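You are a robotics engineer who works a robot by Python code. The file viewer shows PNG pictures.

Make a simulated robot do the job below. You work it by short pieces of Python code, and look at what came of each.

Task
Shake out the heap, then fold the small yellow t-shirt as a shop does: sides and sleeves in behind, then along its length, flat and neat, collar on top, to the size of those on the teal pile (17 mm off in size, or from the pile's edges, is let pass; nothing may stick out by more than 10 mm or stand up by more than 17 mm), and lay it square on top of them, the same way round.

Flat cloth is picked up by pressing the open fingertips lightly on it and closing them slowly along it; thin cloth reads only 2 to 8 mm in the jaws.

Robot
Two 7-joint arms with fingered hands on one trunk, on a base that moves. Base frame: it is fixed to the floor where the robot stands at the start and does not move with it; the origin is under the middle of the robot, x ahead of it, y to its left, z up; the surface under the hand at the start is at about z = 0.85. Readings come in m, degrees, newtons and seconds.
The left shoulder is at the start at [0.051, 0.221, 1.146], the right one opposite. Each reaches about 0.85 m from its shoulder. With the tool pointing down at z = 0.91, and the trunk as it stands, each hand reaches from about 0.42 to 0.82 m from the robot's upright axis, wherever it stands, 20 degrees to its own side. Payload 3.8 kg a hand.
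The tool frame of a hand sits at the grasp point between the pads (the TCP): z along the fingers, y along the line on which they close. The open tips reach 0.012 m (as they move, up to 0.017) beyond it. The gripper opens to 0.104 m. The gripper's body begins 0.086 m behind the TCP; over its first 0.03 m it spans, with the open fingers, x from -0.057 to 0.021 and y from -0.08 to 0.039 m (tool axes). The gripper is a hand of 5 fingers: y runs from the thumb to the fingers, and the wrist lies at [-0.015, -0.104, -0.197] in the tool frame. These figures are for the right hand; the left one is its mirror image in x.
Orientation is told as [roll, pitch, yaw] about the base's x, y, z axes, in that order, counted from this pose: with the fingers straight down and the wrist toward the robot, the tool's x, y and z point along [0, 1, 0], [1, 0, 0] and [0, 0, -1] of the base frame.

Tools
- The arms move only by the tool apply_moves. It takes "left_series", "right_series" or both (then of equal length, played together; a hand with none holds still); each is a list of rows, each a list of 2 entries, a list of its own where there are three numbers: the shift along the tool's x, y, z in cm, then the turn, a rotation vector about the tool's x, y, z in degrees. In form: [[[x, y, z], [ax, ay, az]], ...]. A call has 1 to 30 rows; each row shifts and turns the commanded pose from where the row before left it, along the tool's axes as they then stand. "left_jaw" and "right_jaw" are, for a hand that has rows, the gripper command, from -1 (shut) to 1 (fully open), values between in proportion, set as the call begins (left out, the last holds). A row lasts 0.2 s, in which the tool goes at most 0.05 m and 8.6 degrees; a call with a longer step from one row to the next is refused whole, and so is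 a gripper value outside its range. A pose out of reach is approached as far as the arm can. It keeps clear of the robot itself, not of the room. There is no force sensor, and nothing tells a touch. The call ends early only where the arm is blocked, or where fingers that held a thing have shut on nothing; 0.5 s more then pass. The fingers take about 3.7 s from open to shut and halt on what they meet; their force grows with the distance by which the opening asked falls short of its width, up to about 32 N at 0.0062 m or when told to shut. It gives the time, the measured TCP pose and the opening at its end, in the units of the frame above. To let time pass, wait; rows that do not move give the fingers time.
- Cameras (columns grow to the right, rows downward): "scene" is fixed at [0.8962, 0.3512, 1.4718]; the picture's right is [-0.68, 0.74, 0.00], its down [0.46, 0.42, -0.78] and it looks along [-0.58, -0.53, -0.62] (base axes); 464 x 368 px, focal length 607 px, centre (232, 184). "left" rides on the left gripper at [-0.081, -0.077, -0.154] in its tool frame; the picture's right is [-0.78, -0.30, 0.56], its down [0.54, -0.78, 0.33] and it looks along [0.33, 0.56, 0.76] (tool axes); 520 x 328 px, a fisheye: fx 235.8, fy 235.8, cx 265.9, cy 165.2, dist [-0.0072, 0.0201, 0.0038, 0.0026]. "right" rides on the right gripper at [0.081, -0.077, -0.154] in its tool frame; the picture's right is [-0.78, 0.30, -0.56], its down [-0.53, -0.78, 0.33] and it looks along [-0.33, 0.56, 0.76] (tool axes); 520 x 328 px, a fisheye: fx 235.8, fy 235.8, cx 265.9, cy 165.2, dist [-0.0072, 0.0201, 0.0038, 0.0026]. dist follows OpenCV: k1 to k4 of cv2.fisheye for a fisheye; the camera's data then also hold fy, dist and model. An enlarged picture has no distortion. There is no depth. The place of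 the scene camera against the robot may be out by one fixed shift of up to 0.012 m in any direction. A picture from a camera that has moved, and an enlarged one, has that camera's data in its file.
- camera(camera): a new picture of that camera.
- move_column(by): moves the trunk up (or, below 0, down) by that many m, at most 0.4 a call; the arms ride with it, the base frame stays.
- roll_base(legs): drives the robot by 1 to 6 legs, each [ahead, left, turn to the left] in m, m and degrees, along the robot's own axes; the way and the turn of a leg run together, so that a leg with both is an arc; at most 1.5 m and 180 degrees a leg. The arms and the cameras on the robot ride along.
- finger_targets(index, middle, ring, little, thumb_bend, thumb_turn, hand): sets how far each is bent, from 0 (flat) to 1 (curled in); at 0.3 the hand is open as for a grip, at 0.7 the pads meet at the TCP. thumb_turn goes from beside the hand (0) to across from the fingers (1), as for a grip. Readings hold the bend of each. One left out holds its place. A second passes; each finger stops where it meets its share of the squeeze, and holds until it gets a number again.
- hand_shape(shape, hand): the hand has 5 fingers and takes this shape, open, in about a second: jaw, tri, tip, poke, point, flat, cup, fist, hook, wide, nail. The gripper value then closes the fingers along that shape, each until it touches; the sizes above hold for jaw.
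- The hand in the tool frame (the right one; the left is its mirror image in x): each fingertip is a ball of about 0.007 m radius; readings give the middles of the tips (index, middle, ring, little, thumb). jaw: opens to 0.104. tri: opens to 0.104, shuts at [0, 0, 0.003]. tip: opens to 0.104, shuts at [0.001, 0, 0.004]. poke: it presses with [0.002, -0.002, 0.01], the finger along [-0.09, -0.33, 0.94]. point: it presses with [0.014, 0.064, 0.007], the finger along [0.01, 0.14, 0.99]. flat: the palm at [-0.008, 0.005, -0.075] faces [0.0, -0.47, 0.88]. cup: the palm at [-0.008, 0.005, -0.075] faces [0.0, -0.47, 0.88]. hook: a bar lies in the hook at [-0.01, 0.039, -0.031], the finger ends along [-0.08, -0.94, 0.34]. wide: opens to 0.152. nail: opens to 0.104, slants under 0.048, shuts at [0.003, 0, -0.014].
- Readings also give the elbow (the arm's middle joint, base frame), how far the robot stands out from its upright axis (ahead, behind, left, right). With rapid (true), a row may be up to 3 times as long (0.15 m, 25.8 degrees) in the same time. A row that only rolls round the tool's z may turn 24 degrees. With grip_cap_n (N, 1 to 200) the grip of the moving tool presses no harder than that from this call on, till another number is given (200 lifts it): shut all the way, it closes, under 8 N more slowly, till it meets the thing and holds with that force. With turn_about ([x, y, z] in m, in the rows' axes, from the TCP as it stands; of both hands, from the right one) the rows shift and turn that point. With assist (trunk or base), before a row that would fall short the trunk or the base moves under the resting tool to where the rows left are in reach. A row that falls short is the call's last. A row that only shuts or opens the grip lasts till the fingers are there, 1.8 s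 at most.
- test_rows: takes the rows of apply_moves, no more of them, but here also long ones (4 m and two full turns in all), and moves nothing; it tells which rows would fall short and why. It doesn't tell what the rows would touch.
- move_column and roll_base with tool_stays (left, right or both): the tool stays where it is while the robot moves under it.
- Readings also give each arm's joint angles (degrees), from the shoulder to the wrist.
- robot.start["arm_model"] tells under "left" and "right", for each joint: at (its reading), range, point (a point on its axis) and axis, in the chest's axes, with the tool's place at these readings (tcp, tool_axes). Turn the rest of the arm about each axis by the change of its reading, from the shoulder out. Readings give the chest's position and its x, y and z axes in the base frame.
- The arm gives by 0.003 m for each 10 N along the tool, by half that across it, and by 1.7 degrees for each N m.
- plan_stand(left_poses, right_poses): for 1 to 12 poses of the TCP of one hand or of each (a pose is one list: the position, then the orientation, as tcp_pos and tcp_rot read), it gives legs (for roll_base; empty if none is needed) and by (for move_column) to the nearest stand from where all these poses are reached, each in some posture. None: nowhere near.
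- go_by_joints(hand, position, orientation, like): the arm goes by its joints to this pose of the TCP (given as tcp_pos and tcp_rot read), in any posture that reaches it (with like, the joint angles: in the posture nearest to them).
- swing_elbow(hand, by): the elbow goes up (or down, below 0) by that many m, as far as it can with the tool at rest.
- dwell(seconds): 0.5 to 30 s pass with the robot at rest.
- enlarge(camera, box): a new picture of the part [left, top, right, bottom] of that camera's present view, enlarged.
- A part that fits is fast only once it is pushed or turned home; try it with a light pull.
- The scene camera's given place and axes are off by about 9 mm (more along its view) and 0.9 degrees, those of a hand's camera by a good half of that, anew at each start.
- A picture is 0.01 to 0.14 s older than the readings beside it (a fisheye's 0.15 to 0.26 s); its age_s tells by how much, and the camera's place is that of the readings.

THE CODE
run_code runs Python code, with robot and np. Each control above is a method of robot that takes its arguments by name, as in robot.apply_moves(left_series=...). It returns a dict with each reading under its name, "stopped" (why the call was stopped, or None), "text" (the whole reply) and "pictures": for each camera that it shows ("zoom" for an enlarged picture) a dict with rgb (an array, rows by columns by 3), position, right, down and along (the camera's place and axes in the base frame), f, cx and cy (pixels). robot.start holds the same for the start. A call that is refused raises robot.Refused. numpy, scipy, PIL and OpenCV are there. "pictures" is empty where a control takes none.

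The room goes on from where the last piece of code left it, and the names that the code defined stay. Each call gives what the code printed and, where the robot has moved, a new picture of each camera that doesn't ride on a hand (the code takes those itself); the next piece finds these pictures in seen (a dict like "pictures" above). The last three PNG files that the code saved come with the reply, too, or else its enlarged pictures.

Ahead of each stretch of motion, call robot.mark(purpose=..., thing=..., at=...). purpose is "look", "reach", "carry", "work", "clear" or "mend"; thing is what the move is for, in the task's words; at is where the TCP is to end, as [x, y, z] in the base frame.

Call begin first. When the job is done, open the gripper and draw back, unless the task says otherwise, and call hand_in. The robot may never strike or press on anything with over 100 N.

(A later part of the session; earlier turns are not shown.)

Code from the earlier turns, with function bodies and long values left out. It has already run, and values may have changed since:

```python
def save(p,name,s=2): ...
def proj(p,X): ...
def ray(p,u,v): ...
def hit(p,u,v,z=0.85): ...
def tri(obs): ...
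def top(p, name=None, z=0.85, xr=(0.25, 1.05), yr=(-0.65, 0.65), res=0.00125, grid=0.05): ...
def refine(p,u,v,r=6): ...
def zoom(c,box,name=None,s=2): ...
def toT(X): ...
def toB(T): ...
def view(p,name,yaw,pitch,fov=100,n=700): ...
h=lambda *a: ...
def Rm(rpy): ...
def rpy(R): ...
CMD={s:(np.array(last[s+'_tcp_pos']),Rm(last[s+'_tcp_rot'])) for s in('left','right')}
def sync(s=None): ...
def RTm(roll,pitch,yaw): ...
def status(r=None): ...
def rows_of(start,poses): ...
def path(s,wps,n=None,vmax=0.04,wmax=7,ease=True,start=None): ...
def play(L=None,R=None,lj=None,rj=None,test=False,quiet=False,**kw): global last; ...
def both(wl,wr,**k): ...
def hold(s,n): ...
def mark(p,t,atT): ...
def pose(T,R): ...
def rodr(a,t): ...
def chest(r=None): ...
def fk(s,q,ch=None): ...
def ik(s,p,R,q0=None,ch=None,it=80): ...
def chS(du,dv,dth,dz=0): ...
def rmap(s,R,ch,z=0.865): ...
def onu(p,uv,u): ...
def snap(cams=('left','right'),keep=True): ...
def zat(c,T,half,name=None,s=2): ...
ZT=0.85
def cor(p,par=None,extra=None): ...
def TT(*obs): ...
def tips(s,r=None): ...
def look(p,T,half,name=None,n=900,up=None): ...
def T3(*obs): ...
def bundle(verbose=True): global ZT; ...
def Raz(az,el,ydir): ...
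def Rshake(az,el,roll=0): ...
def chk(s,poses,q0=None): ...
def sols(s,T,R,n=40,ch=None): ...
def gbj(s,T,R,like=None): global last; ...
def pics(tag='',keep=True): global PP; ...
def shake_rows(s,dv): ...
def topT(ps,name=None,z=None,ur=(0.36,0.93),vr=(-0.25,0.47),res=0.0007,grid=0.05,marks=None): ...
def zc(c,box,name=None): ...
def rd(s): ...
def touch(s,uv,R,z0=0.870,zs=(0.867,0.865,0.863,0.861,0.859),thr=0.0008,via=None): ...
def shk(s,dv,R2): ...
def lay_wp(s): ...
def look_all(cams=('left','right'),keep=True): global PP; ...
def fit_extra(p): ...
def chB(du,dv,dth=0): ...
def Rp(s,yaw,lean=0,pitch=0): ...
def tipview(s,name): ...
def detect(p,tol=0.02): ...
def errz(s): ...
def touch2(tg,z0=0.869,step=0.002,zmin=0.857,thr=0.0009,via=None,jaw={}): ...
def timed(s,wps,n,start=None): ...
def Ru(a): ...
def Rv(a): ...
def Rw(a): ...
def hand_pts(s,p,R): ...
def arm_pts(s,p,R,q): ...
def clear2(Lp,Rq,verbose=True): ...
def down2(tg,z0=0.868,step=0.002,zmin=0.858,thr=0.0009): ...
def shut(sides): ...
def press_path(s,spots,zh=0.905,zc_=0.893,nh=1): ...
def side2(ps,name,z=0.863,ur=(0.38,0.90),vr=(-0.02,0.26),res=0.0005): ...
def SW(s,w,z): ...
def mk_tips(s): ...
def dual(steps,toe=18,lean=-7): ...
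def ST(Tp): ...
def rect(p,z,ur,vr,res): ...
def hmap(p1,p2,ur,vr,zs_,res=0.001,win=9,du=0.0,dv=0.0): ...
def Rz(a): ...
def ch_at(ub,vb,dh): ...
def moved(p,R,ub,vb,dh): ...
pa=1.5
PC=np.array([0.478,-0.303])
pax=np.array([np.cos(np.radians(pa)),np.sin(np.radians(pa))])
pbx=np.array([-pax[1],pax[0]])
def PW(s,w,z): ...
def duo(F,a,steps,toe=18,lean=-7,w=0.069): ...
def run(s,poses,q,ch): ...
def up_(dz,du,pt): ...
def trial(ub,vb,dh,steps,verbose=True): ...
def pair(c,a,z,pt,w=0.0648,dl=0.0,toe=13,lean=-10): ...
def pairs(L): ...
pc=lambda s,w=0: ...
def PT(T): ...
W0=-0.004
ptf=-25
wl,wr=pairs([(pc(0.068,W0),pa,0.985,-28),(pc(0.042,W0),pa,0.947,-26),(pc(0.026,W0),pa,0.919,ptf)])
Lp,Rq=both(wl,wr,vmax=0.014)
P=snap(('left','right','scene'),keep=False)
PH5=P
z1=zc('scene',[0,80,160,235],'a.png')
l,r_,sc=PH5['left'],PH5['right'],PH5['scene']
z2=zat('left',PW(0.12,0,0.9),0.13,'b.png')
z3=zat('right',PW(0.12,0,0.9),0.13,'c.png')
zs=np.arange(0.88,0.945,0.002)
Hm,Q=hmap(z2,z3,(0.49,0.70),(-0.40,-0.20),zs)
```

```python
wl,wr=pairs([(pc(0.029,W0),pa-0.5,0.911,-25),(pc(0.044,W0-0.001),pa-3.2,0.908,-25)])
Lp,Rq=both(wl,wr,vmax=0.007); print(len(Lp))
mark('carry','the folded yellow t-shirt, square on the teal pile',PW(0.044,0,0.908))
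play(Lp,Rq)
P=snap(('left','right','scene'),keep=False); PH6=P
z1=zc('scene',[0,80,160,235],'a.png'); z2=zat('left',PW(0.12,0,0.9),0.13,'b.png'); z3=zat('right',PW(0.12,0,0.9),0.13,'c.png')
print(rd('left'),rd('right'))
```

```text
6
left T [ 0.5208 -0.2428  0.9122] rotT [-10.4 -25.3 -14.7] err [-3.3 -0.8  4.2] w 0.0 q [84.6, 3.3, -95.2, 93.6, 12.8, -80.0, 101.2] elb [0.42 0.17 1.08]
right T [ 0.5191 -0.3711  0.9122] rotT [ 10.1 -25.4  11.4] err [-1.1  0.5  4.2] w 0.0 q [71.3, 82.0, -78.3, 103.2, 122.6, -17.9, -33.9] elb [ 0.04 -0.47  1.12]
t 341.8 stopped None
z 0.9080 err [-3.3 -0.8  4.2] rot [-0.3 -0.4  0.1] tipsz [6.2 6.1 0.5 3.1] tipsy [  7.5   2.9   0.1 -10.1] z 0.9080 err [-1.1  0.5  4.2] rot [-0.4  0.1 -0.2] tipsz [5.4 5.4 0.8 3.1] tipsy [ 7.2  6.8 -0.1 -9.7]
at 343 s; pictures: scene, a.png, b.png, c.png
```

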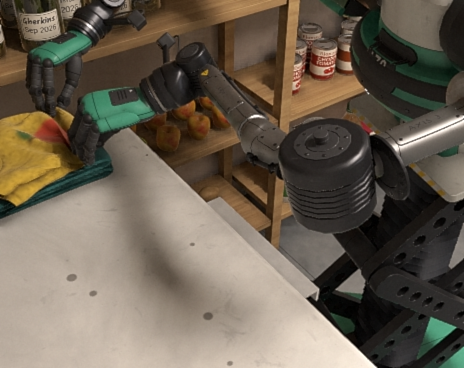

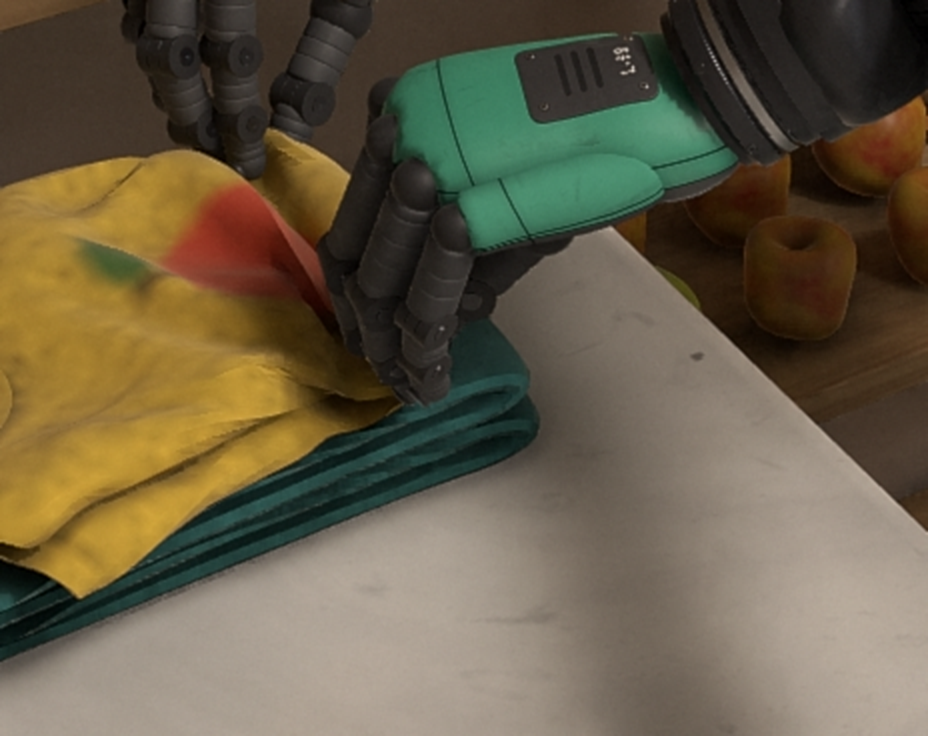

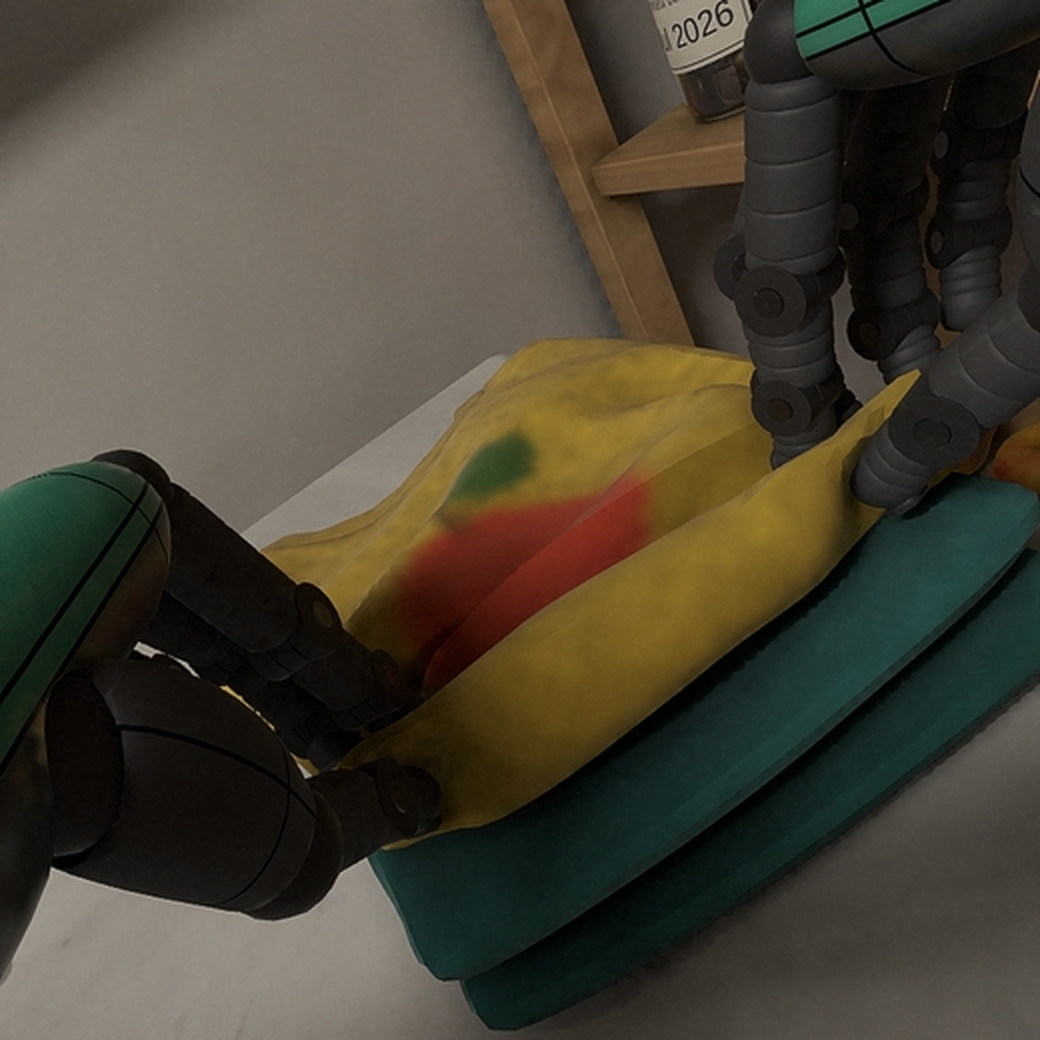

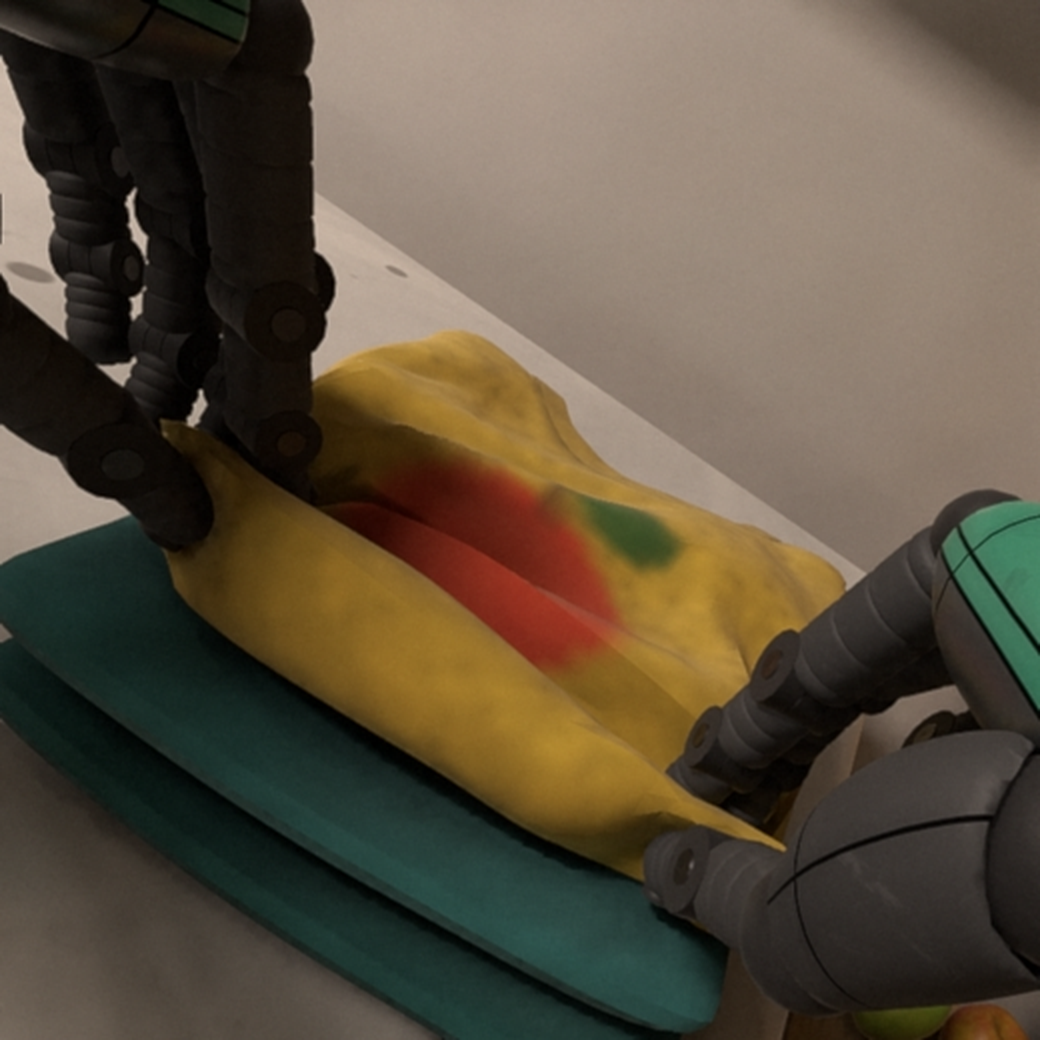

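```python
A2=pa-3.3
e2=np.array([np.cos(np.radians(A2)),np.sin(np.radians(A2))]); cfin=np.array(pc(0.040,-0.004))
qc=lambda s: cfin+(s-0.040)*e2
st=[(0.041,0.926,-25),(0.052,0.962,-26),(0.088,1.015,-28),(0.14,1.068,-28),(0.195,1.107,-28),(0.245,1.108,-28),(0.261,1.078,-28),(0.251,1.058,-28),(0.205,1.054,-28),(0.158,1.045,-29),(0.118,1.022,-29)]
wl,wr=pairs([(qc(s),A2,z,pt) for s,z,pt in st])
Lp,Rq=both(wl,wr,vmax=0.02); print(len(Lp))
o=clear2(Lp,Rq); r=play(Lp,Rq,test=True)
k=int(np.argmin([np.linalg.norm(toT(p)-np.array(wl[5][0])) for p,R in Lp])); print(k)
```

```text
32
min gap (np.float64(0.042), 11, 11, 0, np.float64(0.0), np.float64(0.0), np.float64(-0.47)) worst ik 0.0 0.0 r elbow min v -0.47 q [ 93.   5. -86.  87.  20. -74.  89.] [ 82.  71. -72.  92. 111. -30. -19.]
every row is in reach
left fingertips at the last pose, as now bent (base frame): [[0.547, -0.361, 1.021], [0.553, -0.344, 1.016], [0.557, -0.327, 1.017], [0.562, -0.31, 1.027], [0.536, -0.348, 1.015]]
right fingertips at the last pose, as now bent (base frame): [[0.524, -0.469, 1.022], [0.525, -0.482, 1.02], [0.519, -0.503, 1.017], [0.515, -0.521, 1.028], [0.508, -0.474, 1.015]]
18
at 347 s; pictures: scene
```

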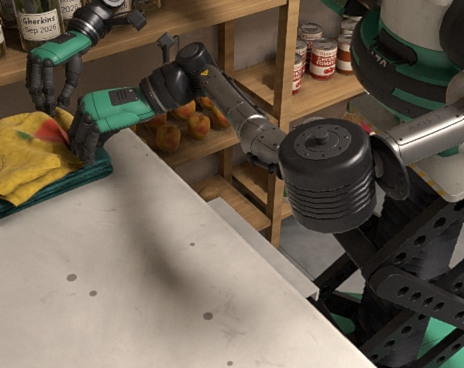

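```python
wl,wr=pairs([(qc(s),A2,z,pt) for s,z,pt in st[:5]+[(0.24,1.109,-28),(0.258,1.10,-28)]])
Lp,Rq=both(wl,wr,vmax=0.022)
mark('mend','the folded yellow t-shirt, laid again farther on the teal pile',PW(0.04,0,0.92))
play(Lp,Rq)
P=snap(('left','right','scene'),keep=False); PH7=P
z1=zc('scene',[0,80,160,235],'a.png'); save(P['left'],'b.png'); save(P['right'],'c.png')
print(rd('left'),rd('right'))
```

```text
left T [ 0.7381 -0.2487  1.0998] rotT [-10.1 -27.9 -14.8] err [ 0.1 -0.6 -0.2] w 0.0 q [102.8, -4.9, -82.6, 47.1, 38.0, -52.8, 67.0] elb [0.42 0.13 1.17]
right T [ 0.7347 -0.3776  1.1008] rotT [  9.8 -27.9  11.1] err [ 0.7 -0.   0.8] w 0.0 q [98.3, 36.8, -71.9, 43.8, 113.3, -46.0, -30.1] elb [ 0.25 -0.38  1.16]
t 351.7 stopped None
z 1.1000 err [ 0.1 -0.6 -0.2] rot [ 0.1 -0.1 -0. ] tipsz [6.  6.1 0.5 3.1] tipsy [  7.8   2.9   0.1 -10.1] z 1.1000 err [ 0.7 -0.   0.8] rot [ 0.1 -0.2  0.1] tipsz [5.4 5.4 0.8 3. ] tipsy [ 7.2  6.8 -0.1 -9.5]
at 352 s; pictures: scene, a.png, b.png, c.png
```

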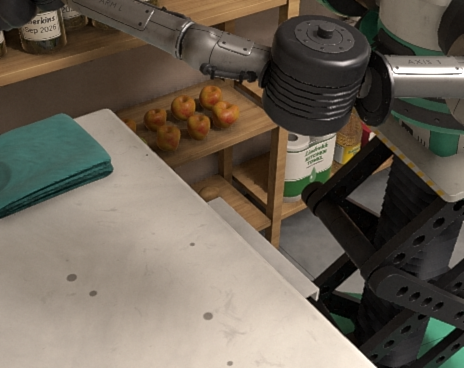

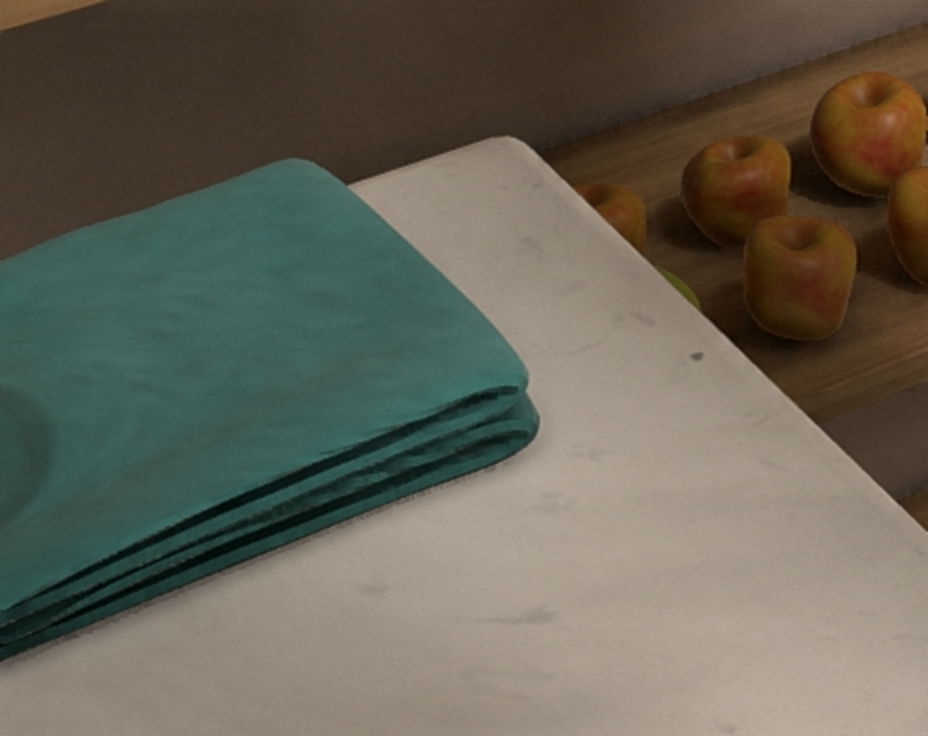

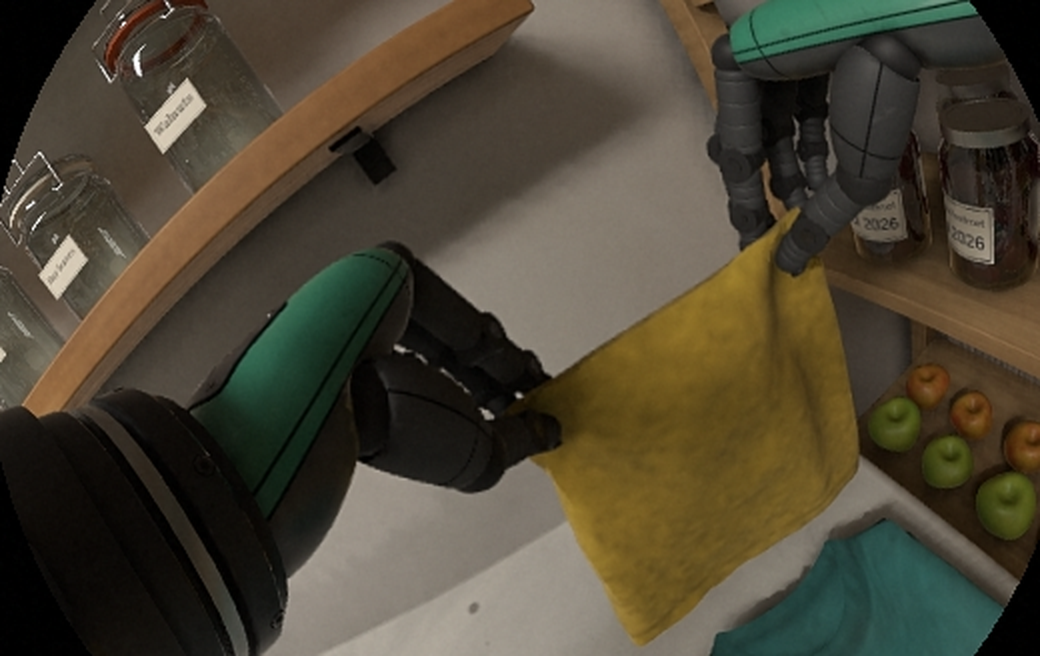

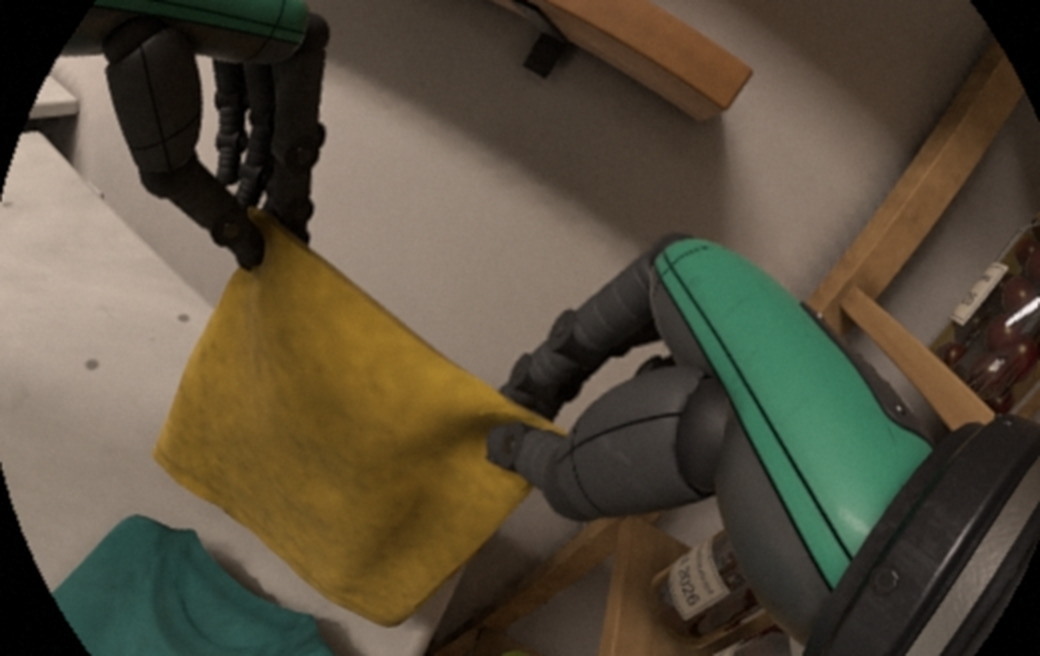

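```python
l,r_,sc=PH7['left'],PH7['right'],PH7['scene']
for nm,ob in(('hem L',((l,639,645),(r_,155,457))),('hem R',((l,857,468),(r_,393,626)))):
    X,e=TT(*ob); print(nm,PT(X),e)
print('pile far-left corner',PT(toT(hit(cor(r_),*h(134,516),0.887))),'collar tip L',PT(toT(hit(cor(r_),*h(196,531),0.887))),PT(toT(hit(cor(l),*h(717,633),0.887))))
print('pile far-right corner',PT(toT(hit(cor(l),*h(887,519),0.887))),'collar tip R',PT(toT(hit(cor(l),*h(828,540),0.887))),PT(toT(hit(cor(r_),*h(315,616),0.887))))
print('left edge',PT(toT(hit(cor(r_),*h(56,592),0.887))),'right edge',PT(toT(hit(cor(l),*h(1003,606),0.887))))
print('collar tip L tri',TT((r_,196,531),(l,717,633)),'R',TT((r_,315,616),(l,828,540)))
print('spot C',np.round(toT(hit(cor(r_),*h(92,365),ZT)),4))
print('scene near-left',PT(toT(hit(cor(z1),*h(528,379),0.885))),'before [0.0062 0.0804]')
side2([[l],[r_]],'a.png',z=0.888,ur=(0.56,0.76),vr=(-0.43,-0.17),res=0.0005)
```

```text
hem L [0.2283 0.0861 0.9323] [0.001, 0.001]
hem R [ 0.2343 -0.095   0.9196] [0.0024, 0.0024]
pile far-left corner [0.204  0.0866 0.887 ] collar tip L [0.2262 0.0477 0.887 ] [0.2213 0.0447 0.887 ]
pile far-right corner [ 0.2006 -0.0922  0.887 ] collar tip R [ 0.2216 -0.0534  0.887 ] [ 0.2271 -0.0503  0.887 ]
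left edge [0.1318 0.0862 0.887 ] right edge [ 0.1032 -0.0954  0.887 ]
collar tip L tri (array([ 0.6976, -0.2525,  0.8949]), [0.0024, 0.0024]) R (array([ 0.7   , -0.3479,  0.8969]), [0.0027, 0.0027])
spot C [ 0.7545 -0.0541  0.8531]
scene near-left [0.0114 0.0794 0.885 ] before [0.0062 0.0804]
at 352 s; pictures: a.png
```

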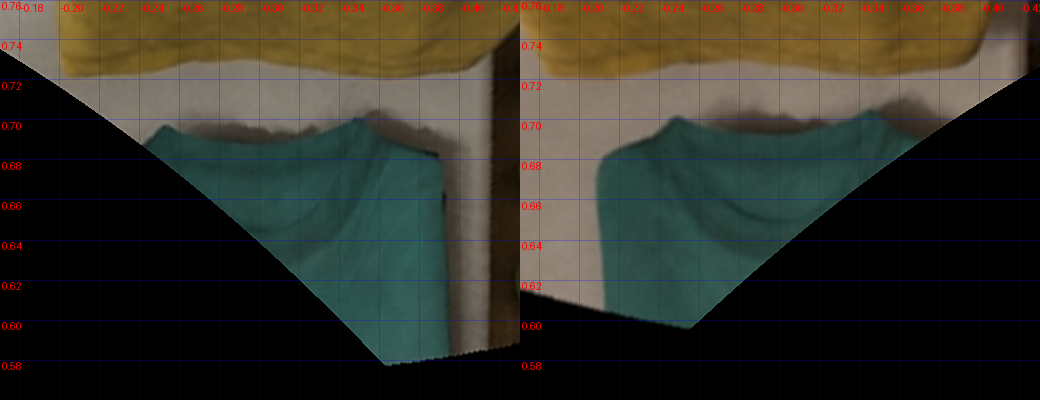

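```python
st2=[(0.262,1.076,-28),(0.251,1.058,-28),(0.21,1.054,-28),(0.162,1.045,-28),(0.122,1.022,-28),(0.086,0.987,-27),(0.062,0.95,-26),(0.049,0.921,-25)]
wl,wr=pairs([(qc(s),A2,z,pt) for s,z,pt in st2])
Lp,Rq=both(wl,wr,vmax=0.015); print(len(Lp))
o=clear2(Lp,Rq)
PC_old=PC.copy(); PC=PC+0.006*pax-0.001*pbx
mark('carry','the folded yellow t-shirt, square on the teal pile',PW(0.043,0,0.921))
play(Lp,Rq)
P=snap(('left','right','scene'),keep=False); PH8=P
z1=zc('scene',[0,80,160,235],'a.png'); z2=zat('left',PW(0.12,0,0.9),0.13,'b.png'); z3=zat('right',PW(0.12,0,0.9),0.13,'c.png')
print(rd('left'),rd('right'))
```

```text
26
min gap (np.float64(0.042), 11, 11, 24, np.float64(0.0), np.float64(0.0), np.float64(-0.47)) worst ik 0.0 0.0 r elbow min v -0.47 q [ 88.   4. -96.  94.  16. -79. 102.] [ 74.  82. -79. 103. 118. -19. -29.]
left T [ 0.5295 -0.2419  0.9214] rotT [ -9.9 -25.2 -14.9] err [ 0.4 -0.5  0.4] w 0.0 q [88.1, 3.6, -96.3, 93.6, 16.0, -79.4, 101.7] elb [0.43 0.17 1.09]
right T [ 0.526  -0.3714  0.9227] rotT [ 10.1 -25.3  11. ] err [ 0.9 -0.4  1.7] w 0.0 q [72.2, 81.7, -77.2, 103.4, 117.9, -19.1, -28.3] elb [ 0.04 -0.47  1.12]
t 357.8 stopped None
z 0.9210 err [ 0.4 -0.5  0.4] rot [-0.2  0.1  0.1] tipsz [6.2 6.1 0.5 3.1] tipsy [  6.5   2.9   0.1 -10.1] z 0.9210 err [ 0.9 -0.4  1.7] rot [-0.3  0.   0.1] tipsz [5.4 5.4 0.8 3.1] tipsy [ 7.2  6.8 -0.1 -9.5]
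at 358 s; pictures: scene, a.png, b.png, c.png
```

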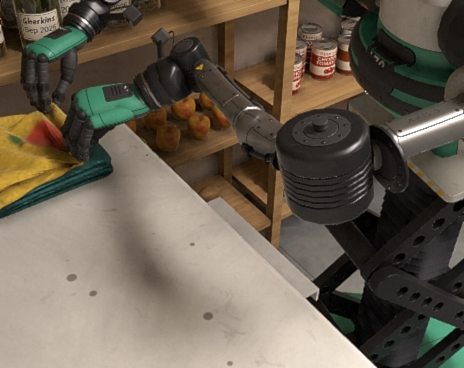

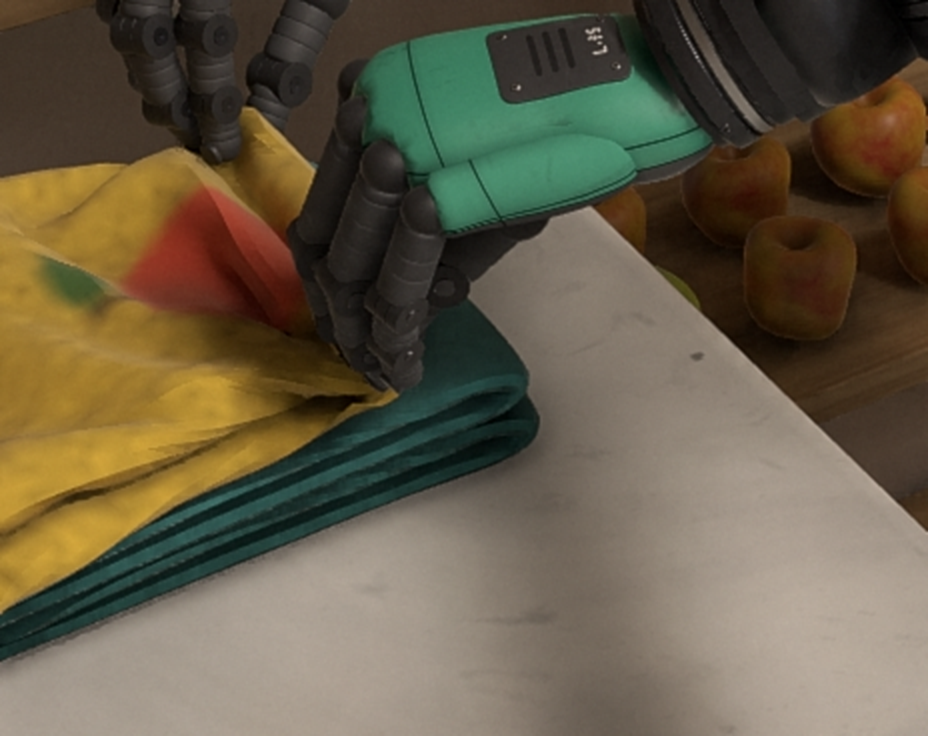

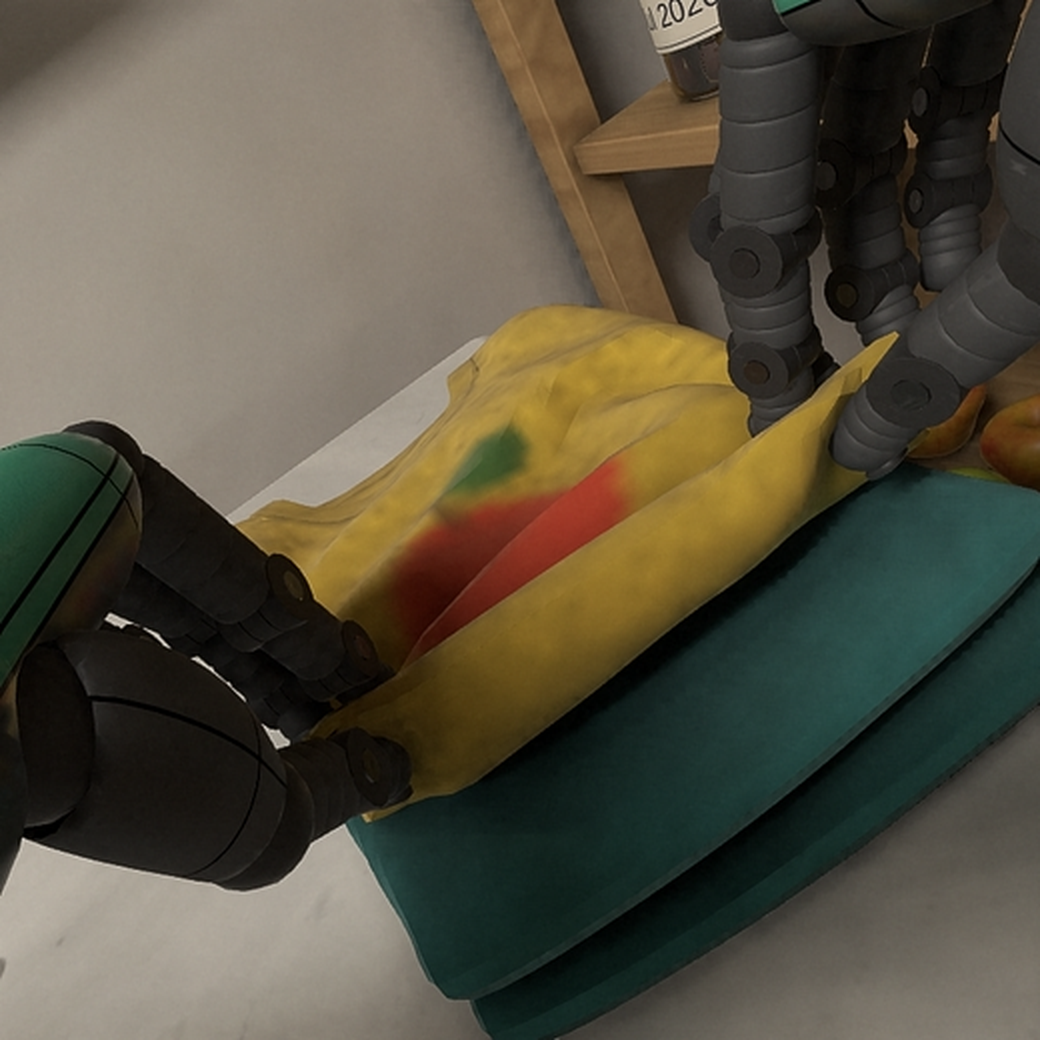

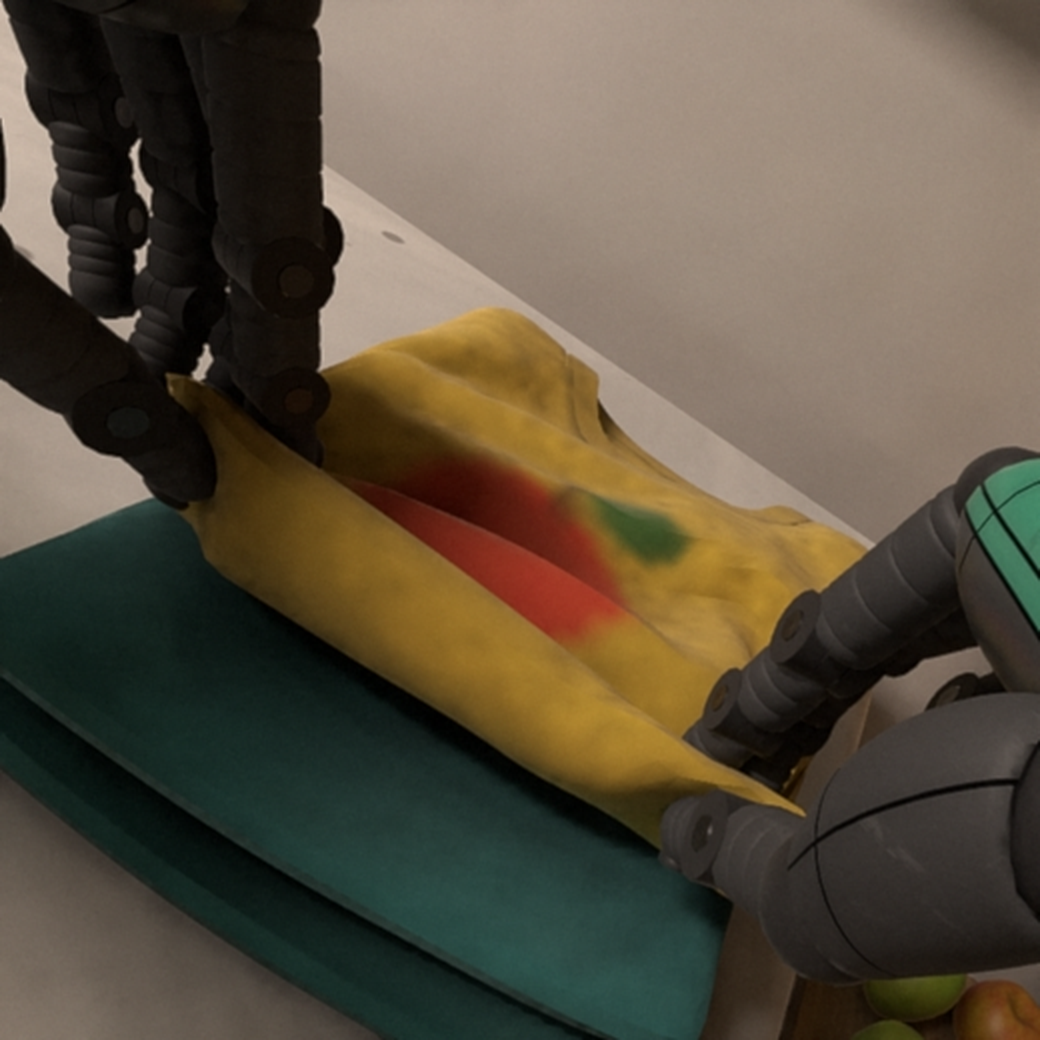

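```python
for nm,ob in(('crest R end',((z2,896,332),(z3,804,813))),('crest L end',((z2,305,735),(z3,168,375))),('collar tip L',((z2,277,499),(z3,598,375))),('collar tip R',((z2,447,378),(z3,778,505))),('collar seam R',((z2,470,360),(z3,810,520))),('collar seam L',((z2,245,520),(z3,568,354))),('leaf base',((z2,445,513),(z3,565,493),(z1,112,297))),('red corner R',((z2,620,457),(z3,575,642)))):
    X,e=TT(*ob); print(nm,PT(X),e)
for zz in (0.908,0.915,0.922):
    print(zz,'scene right edge',[PT(toT(hit(cor(z1),*h(*q),zz)))[:2].tolist() for q in((180,148),(130,165),(60,168),(0,180))])
    print('   left cam far',[PT(toT(hit(cor(z2),*h(*q),zz)))[:2].tolist() for q in((277,499),(447,378),(500,325),(545,305),(600,308),(670,322),(725,345))])
    print('   right cam far',[PT(toT(hit(cor(z3),*h(*q),zz)))[:2].tolist() for q in((328,368),(400,340),(490,308),(530,322),(598,375),(778,505),(865,548))])
print('hem left edge',[PT(toT(hit(cor(z1),*h(*q),0.893)))[:2].tolist() for q in((398,395),(300,450),(150,520),(0,612))])
print('top left edge',[PT(toT(hit(cor(z1),*h(*q),0.908)))[:2].tolist() for q in((240,420),(100,488),(0,540))])
```

```text
crest R end [ 0.0276 -0.0808  0.9349] [0.0023, 0.0023]
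crest L end [0.0378 0.0693 0.9352] [0.0008, 0.0008]
collar tip L [0.211  0.0404 0.9171] [0.0021, 0.0021]
collar tip R [ 0.2117 -0.0456  0.914 ] [0.0013, 0.0013]
collar seam R [ 0.2182 -0.0599  0.9127] [0.0022, 0.0022]
collar seam L [0.2168 0.0562 0.9156] [0.0018, 0.0018]
leaf base [0.1108 0.0055 0.9206] [0.0032, 0.0027, 0.0017]
red corner R [ 0.0427 -0.0239  0.9353] [0.0032, 0.0032]
0.908 scene right edge [[0.0489, -0.0885], [0.0678, -0.0885], [0.0883, -0.1015], [0.1082, -0.1067]]
   left cam far [[0.2291, 0.0401], [0.2234, -0.0492], [0.2365, -0.0854], [0.2232, -0.1022], [0.1855, -0.105], [0.1401, -0.1029], [0.1057, -0.0964]]
   right cam far [[0.1219, 0.0895], [0.1644, 0.0937], [0.2364, 0.0994], [0.2488, 0.0864], [0.2409, 0.0483], [0.2306, -0.0458], [0.2452, -0.0882]]
0.915 scene right edge [[0.0525, -0.0772], [0.0712, -0.0773], [0.0915, -0.0901], [0.1111, -0.0952]]
   left cam far [[0.2108, 0.0405], [0.2054, -0.044], [0.2178, -0.0783], [0.2052, -0.0941], [0.1695, -0.0968], [0.1266, -0.0948], [0.094, -0.0887]]
   right cam far [[0.1099, 0.0823], [0.1501, 0.0863], [0.2182, 0.0917], [0.2299, 0.0794], [0.2225, 0.0433], [0.2127, -0.0456], [0.2265, -0.0857]]
0.922 scene right edge [[0.0562, -0.066], [0.0747, -0.0661], [0.0947, -0.0787], [0.1141, -0.0838]]
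   left cam far [[0.1925, 0.0409], [0.1874, -0.0388], [0.199, -0.0712], [0.1872, -0.0861], [0.1535, -0.0887], [0.1131, -0.0868], [0.0823, -0.0809]]
   right cam far [[0.0979, 0.0751], [0.1358, 0.0789], [0.1999, 0.084], [0.211, 0.0724], [0.204, 0.0384], [0.1948, -0.0454], [0.2078, -0.0832]]
hem left edge [[0.0483, 0.0724], [0.087, 0.0799], [0.1398, 0.0841], [0.1933, 0.0979]]
top left edge [[0.1018, 0.0733], [0.1508, 0.0793], [0.1846, 0.0849]]
at 358 s; pictures: none, as the robot has not moved
```

```python
c0=(toT(CMD['left'][0])+toT(CMD['right'][0]))[:2]/2
seq=[(-0.002,0.921),(-0.005,0.921),(-0.009,0.921),(-0.014,0.9215),(-0.019,0.922),(-0.025,0.923),(-0.031,0.924),(-0.036,0.925),(-0.038,0.926)]
X=[pair(c0+d*e2,A2,z,-25) for d,z in seq]
Lp=[(toB(a[0]),a[1]) for a,b in X]; Rq=[(toB(b[0]),b[1]) for a,b in X]
o=clear2(Lp,Rq); r=play(Lp,Rq,test=True)
if 'every row' in r['text']:
    mark('clear','the folded yellow t-shirt on the teal pile',[*(c0-0.038*e2),0.926])
    play(Lp,Rq,lj=-0.2,rj=-0.2)
    P=snap(('left','right','scene'),keep=False); PH9=P
    z1=zc('scene',[0,80,160,235],'a.png'); z2=zat('left',PW(0.09,0,0.9),0.13,'b.png'); z3=zat('right',PW(0.09,0,0.9),0.13,'c.png')
    print(rd('left'),rd('right'))
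```

```text
min gap (np.float64(0.042), 11, 11, 0, np.float64(0.0), np.float64(0.0), np.float64(-0.47)) worst ik 0.0 0.0 r elbow min v -0.47 q [ 88.   2. -96.  99.  16. -86. 104.] [ 71.  89. -77. 111. 122. -18. -32.]
every row is in reach
left fingertips at the last pose, as now bent (base frame): [[0.443, -0.338, 0.925], [0.448, -0.321, 0.92], [0.453, -0.303, 0.921], [0.458, -0.287, 0.931], [0.431, -0.325, 0.919]]
right fingertips at the last pose, as now bent (base frame): [[0.419, -0.447, 0.926], [0.421, -0.459, 0.924], [0.414, -0.48, 0.921], [0.412, -0.498, 0.932], [0.403, -0.45, 0.92]]
left T [ 0.4908 -0.2405  0.9264] rotT [ -9.9 -25.1 -15. ] err [-0.3 -0.2  0.4] w 0.0438 q [88.1, 2.3, -96.5, 98.9, 15.8, -85.6, 103.7] elb [0.43 0.17 1.09]
right T [ 0.4876 -0.3706  0.927 ] rotT [ 10.1 -25.2  11.1] err [ 0.5 -0.8  1. ] w 0.0427 q [69.9, 89.3, -76.6, 110.6, 122.7, -17.4, -32.4] elb [ 0.01 -0.47  1.14]
t 360.6 stopped None
z 0.9260 err [-0.3 -0.2  0.4] rot [-0.1  0.   0.2] tipsz [4.1 4.2 0.4 2.5] tipsy [ 27.6  28.3  28.6 -29.2] z 0.9260 err [ 0.5 -0.8  1. ] rot [-0.2  0.1  0.1] tipsz [3.5 4.2 1.3 3.2] tipsy [ 29.   27.6  27.3 -29. ]
at 361 s; pictures: scene, a.png, b.png, c.png
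```

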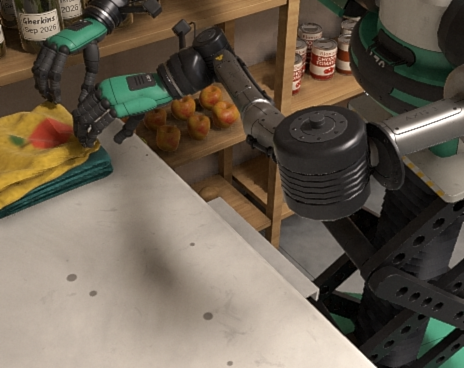

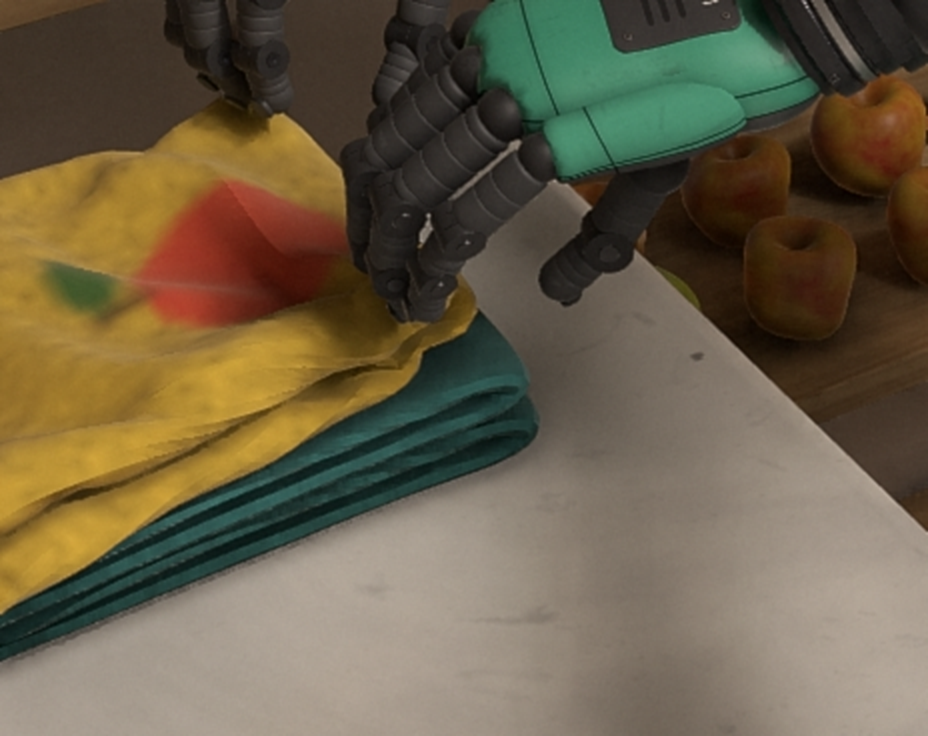

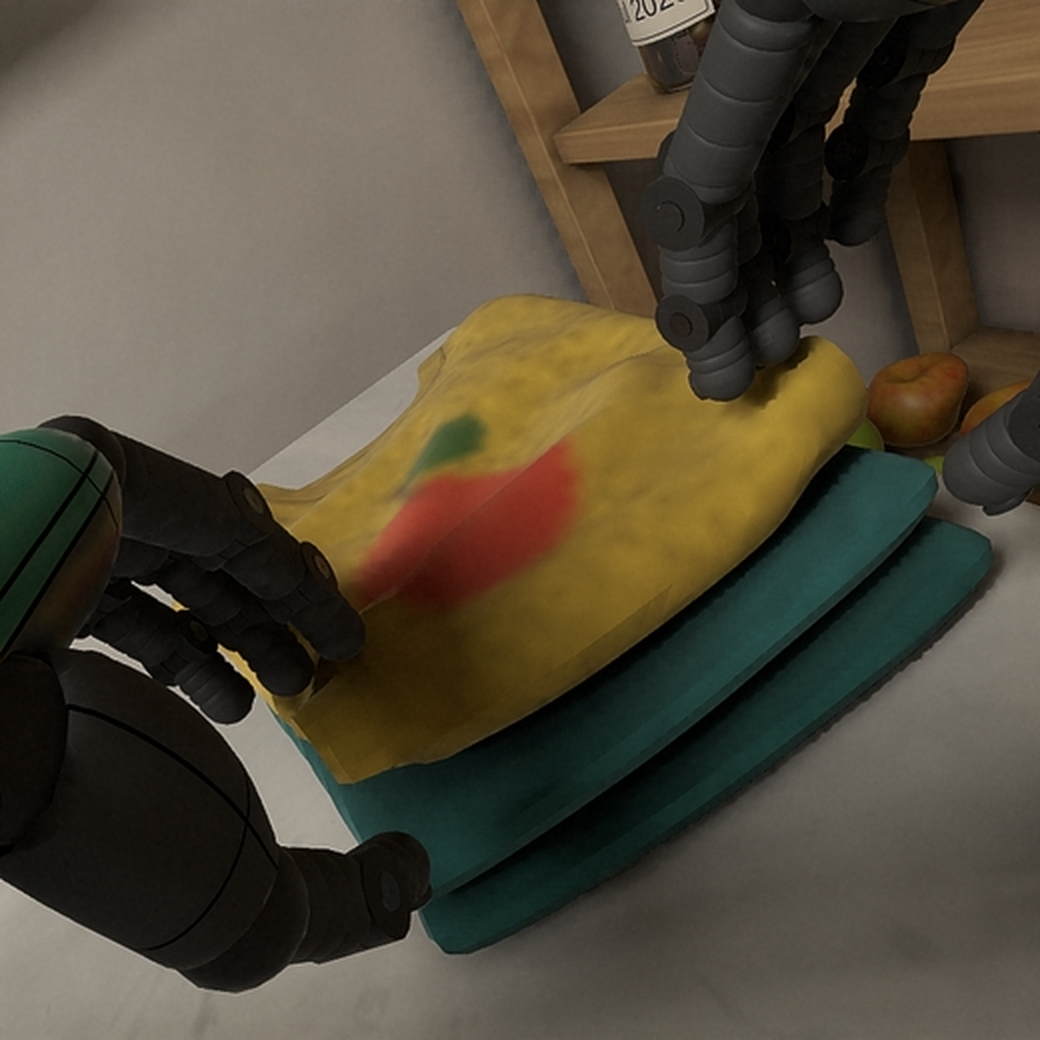

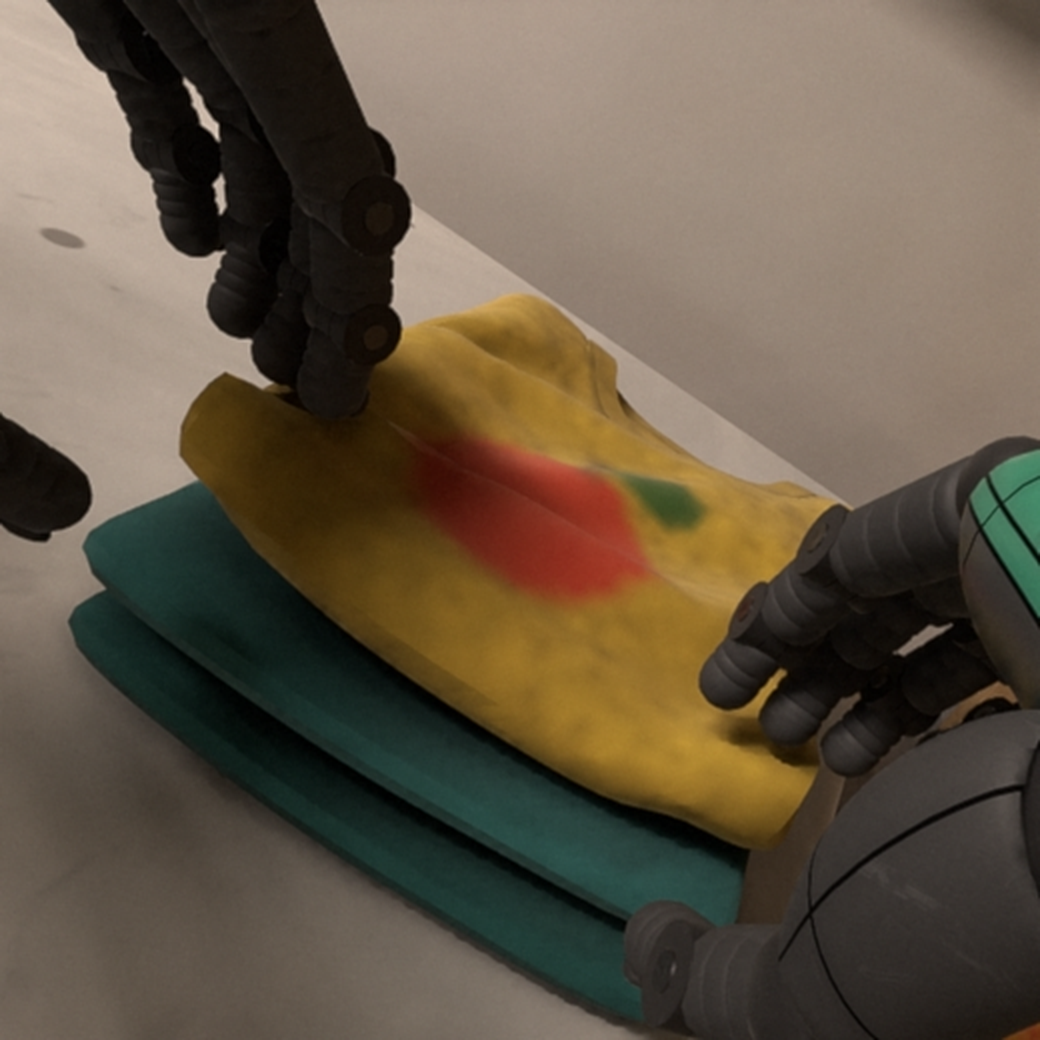

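```python
for nm,ob in(('corner L top',((z2,295,715),(z3,226,373))),('corner L low',((z2,342,783),(z3,181,452))),('corner L sc',((z3,226,373),(z1,425,345))),('corner R',((z2,867,405),(z3,760,848))),('collar tip L',((z2,262,485),(z3,616,362))),('collar tip R',((z2,417,372),(z3,778,482))),('red R',((z2,570,433),(z3,650,572),(z1,222,180))),('leaf base',((z2,398,492),(z3,590,468),(z1,135,283))),('teal corner L',((z3,85,548),(z1,527,378))),('teal corner R low',((z2,992,548),(z1,345,183)))):
    X,e=TT(*ob); print(nm,PT(X),e)
zs=np.arange(0.88,0.95,0.002)
Hm,Q=hmap(z2,z3,(0.47,0.60),(-0.40,-0.20),zs,du=0.0)
print(((Hm[5::10,5::15]-0.887)*1000).round().astype(int)); print(Q[5::10,5::15].round(1))
side2([[z1],[z2],[z3]],'a.png',z=0.91,ur=(0.44,0.74),vr=(-0.42,-0.18),res=0.0006)
```

```text
corner L top [0.0249 0.0703 0.9308] [0.0017, 0.0017]
corner L low [0.0186 0.0715 0.9114] [0.0015, 0.0015]
corner L sc [0.0431 0.0843 0.9189] [0.002, 0.002]
corner R [ 0.0146 -0.0835  0.9086] [0.0012, 0.0012]
collar tip L [0.21   0.0398 0.9141] [0.0027, 0.0027]
collar tip R [ 0.2094 -0.0427  0.9115] [0.0011, 0.0011]
red R [ 0.0561 -0.0288  0.9288] [0.0026, 0.0025, 0.0009]
leaf base [0.1035 0.0077 0.9229] [0.0022, 0.0002, 0.0023]
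teal corner L [0.0061 0.0794 0.8854] [0.0008, 0.0008]
teal corner R low [-0.0096 -0.0859  0.8707] [0.0012, 0.0012]
[[41 41 31 53 33 15  7 27 35 35 33 -7 61]
 [41 41 33 -7 33 29 47 27 37 35 35 61 61]
 [37 37 -5 -5 33 33 49 47 37 61 61 55 61]
 [35 37 37 -1 37 37  1 51 39 61 61 57 61]
 [31 37 37 47 39  7  9 -7 -7 61 61 51 51]
 [31 27  7  5 -7 -7 13 -3 -3 59 61 51 37]
 [29 29  5  7 -7 35 43 39  7  9 47 11 35]
 [57 29  7  9 -7 39 47 41 41 59 39 37 37]
 [57 49  7 -7 -7 39 51 43 43 59 59 21 19]
 [59 49  9 -5 -7 41 31 45 45 59 29 27 25]
 [17 17 15  3 41 41 33 33 35 37 37 55 27]
 [15 17 25 41 43 35 35 35 37 37 39 55 55]
 [17 17 25 55 43 35 35 35 37 37 39 39 57]]
[[0.6 0.4 0.2 0.2 0.4 0.5 0.5 0.6 0.7 0.5 0.6 0.2 0.2]
 [0.4 0.1 0.1 0.3 0.3 0.3 0.5 0.5 0.6 0.4 0.4 0.1 0.3]
 [0.2 0.  0.1 0.3 0.3 0.3 0.3 0.3 0.3 0.4 0.4 0.3 0.4]
 [0.2 0.2 0.1 0.2 0.2 0.3 0.2 0.1 0.1 0.4 0.3 0.3 0.2]
 [0.3 0.2 0.2 0.2 0.1 0.2 0.2 0.1 0.1 0.3 0.3 0.3 0.2]
 [0.4 0.3 0.2 0.2 0.3 0.2 0.3 0.1 0.1 0.2 0.1 0.3 0.2]
 [0.3 0.3 0.3 0.4 0.5 0.3 0.3 0.2 0.1 0.1 0.1 0.1 0.2]
 [0.3 0.3 0.5 0.5 0.5 0.4 0.4 0.5 0.3 0.2 0.1 0.1 0.1]
 [0.2 0.3 0.6 0.6 0.5 0.4 0.3 0.5 0.5 0.4 0.2 0.1 0.1]
 [0.1 0.1 0.4 0.5 0.4 0.4 0.2 0.3 0.3 0.3 0.3 0.2 0.3]
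 [0.  0.2 0.2 0.2 0.3 0.3 0.4 0.4 0.3 0.6 0.4 0.3 0.3]
 [0.1 0.3 0.1 0.1 0.2 0.4 0.7 0.7 0.6 0.7 0.6 0.4 0.4]
 [0.2 0.2 0.3 0.2 0.2 0.5 0.9 0.8 0.7 0.7 0.6 0.5 0.4]]
at 361 s; pictures: a.png
```

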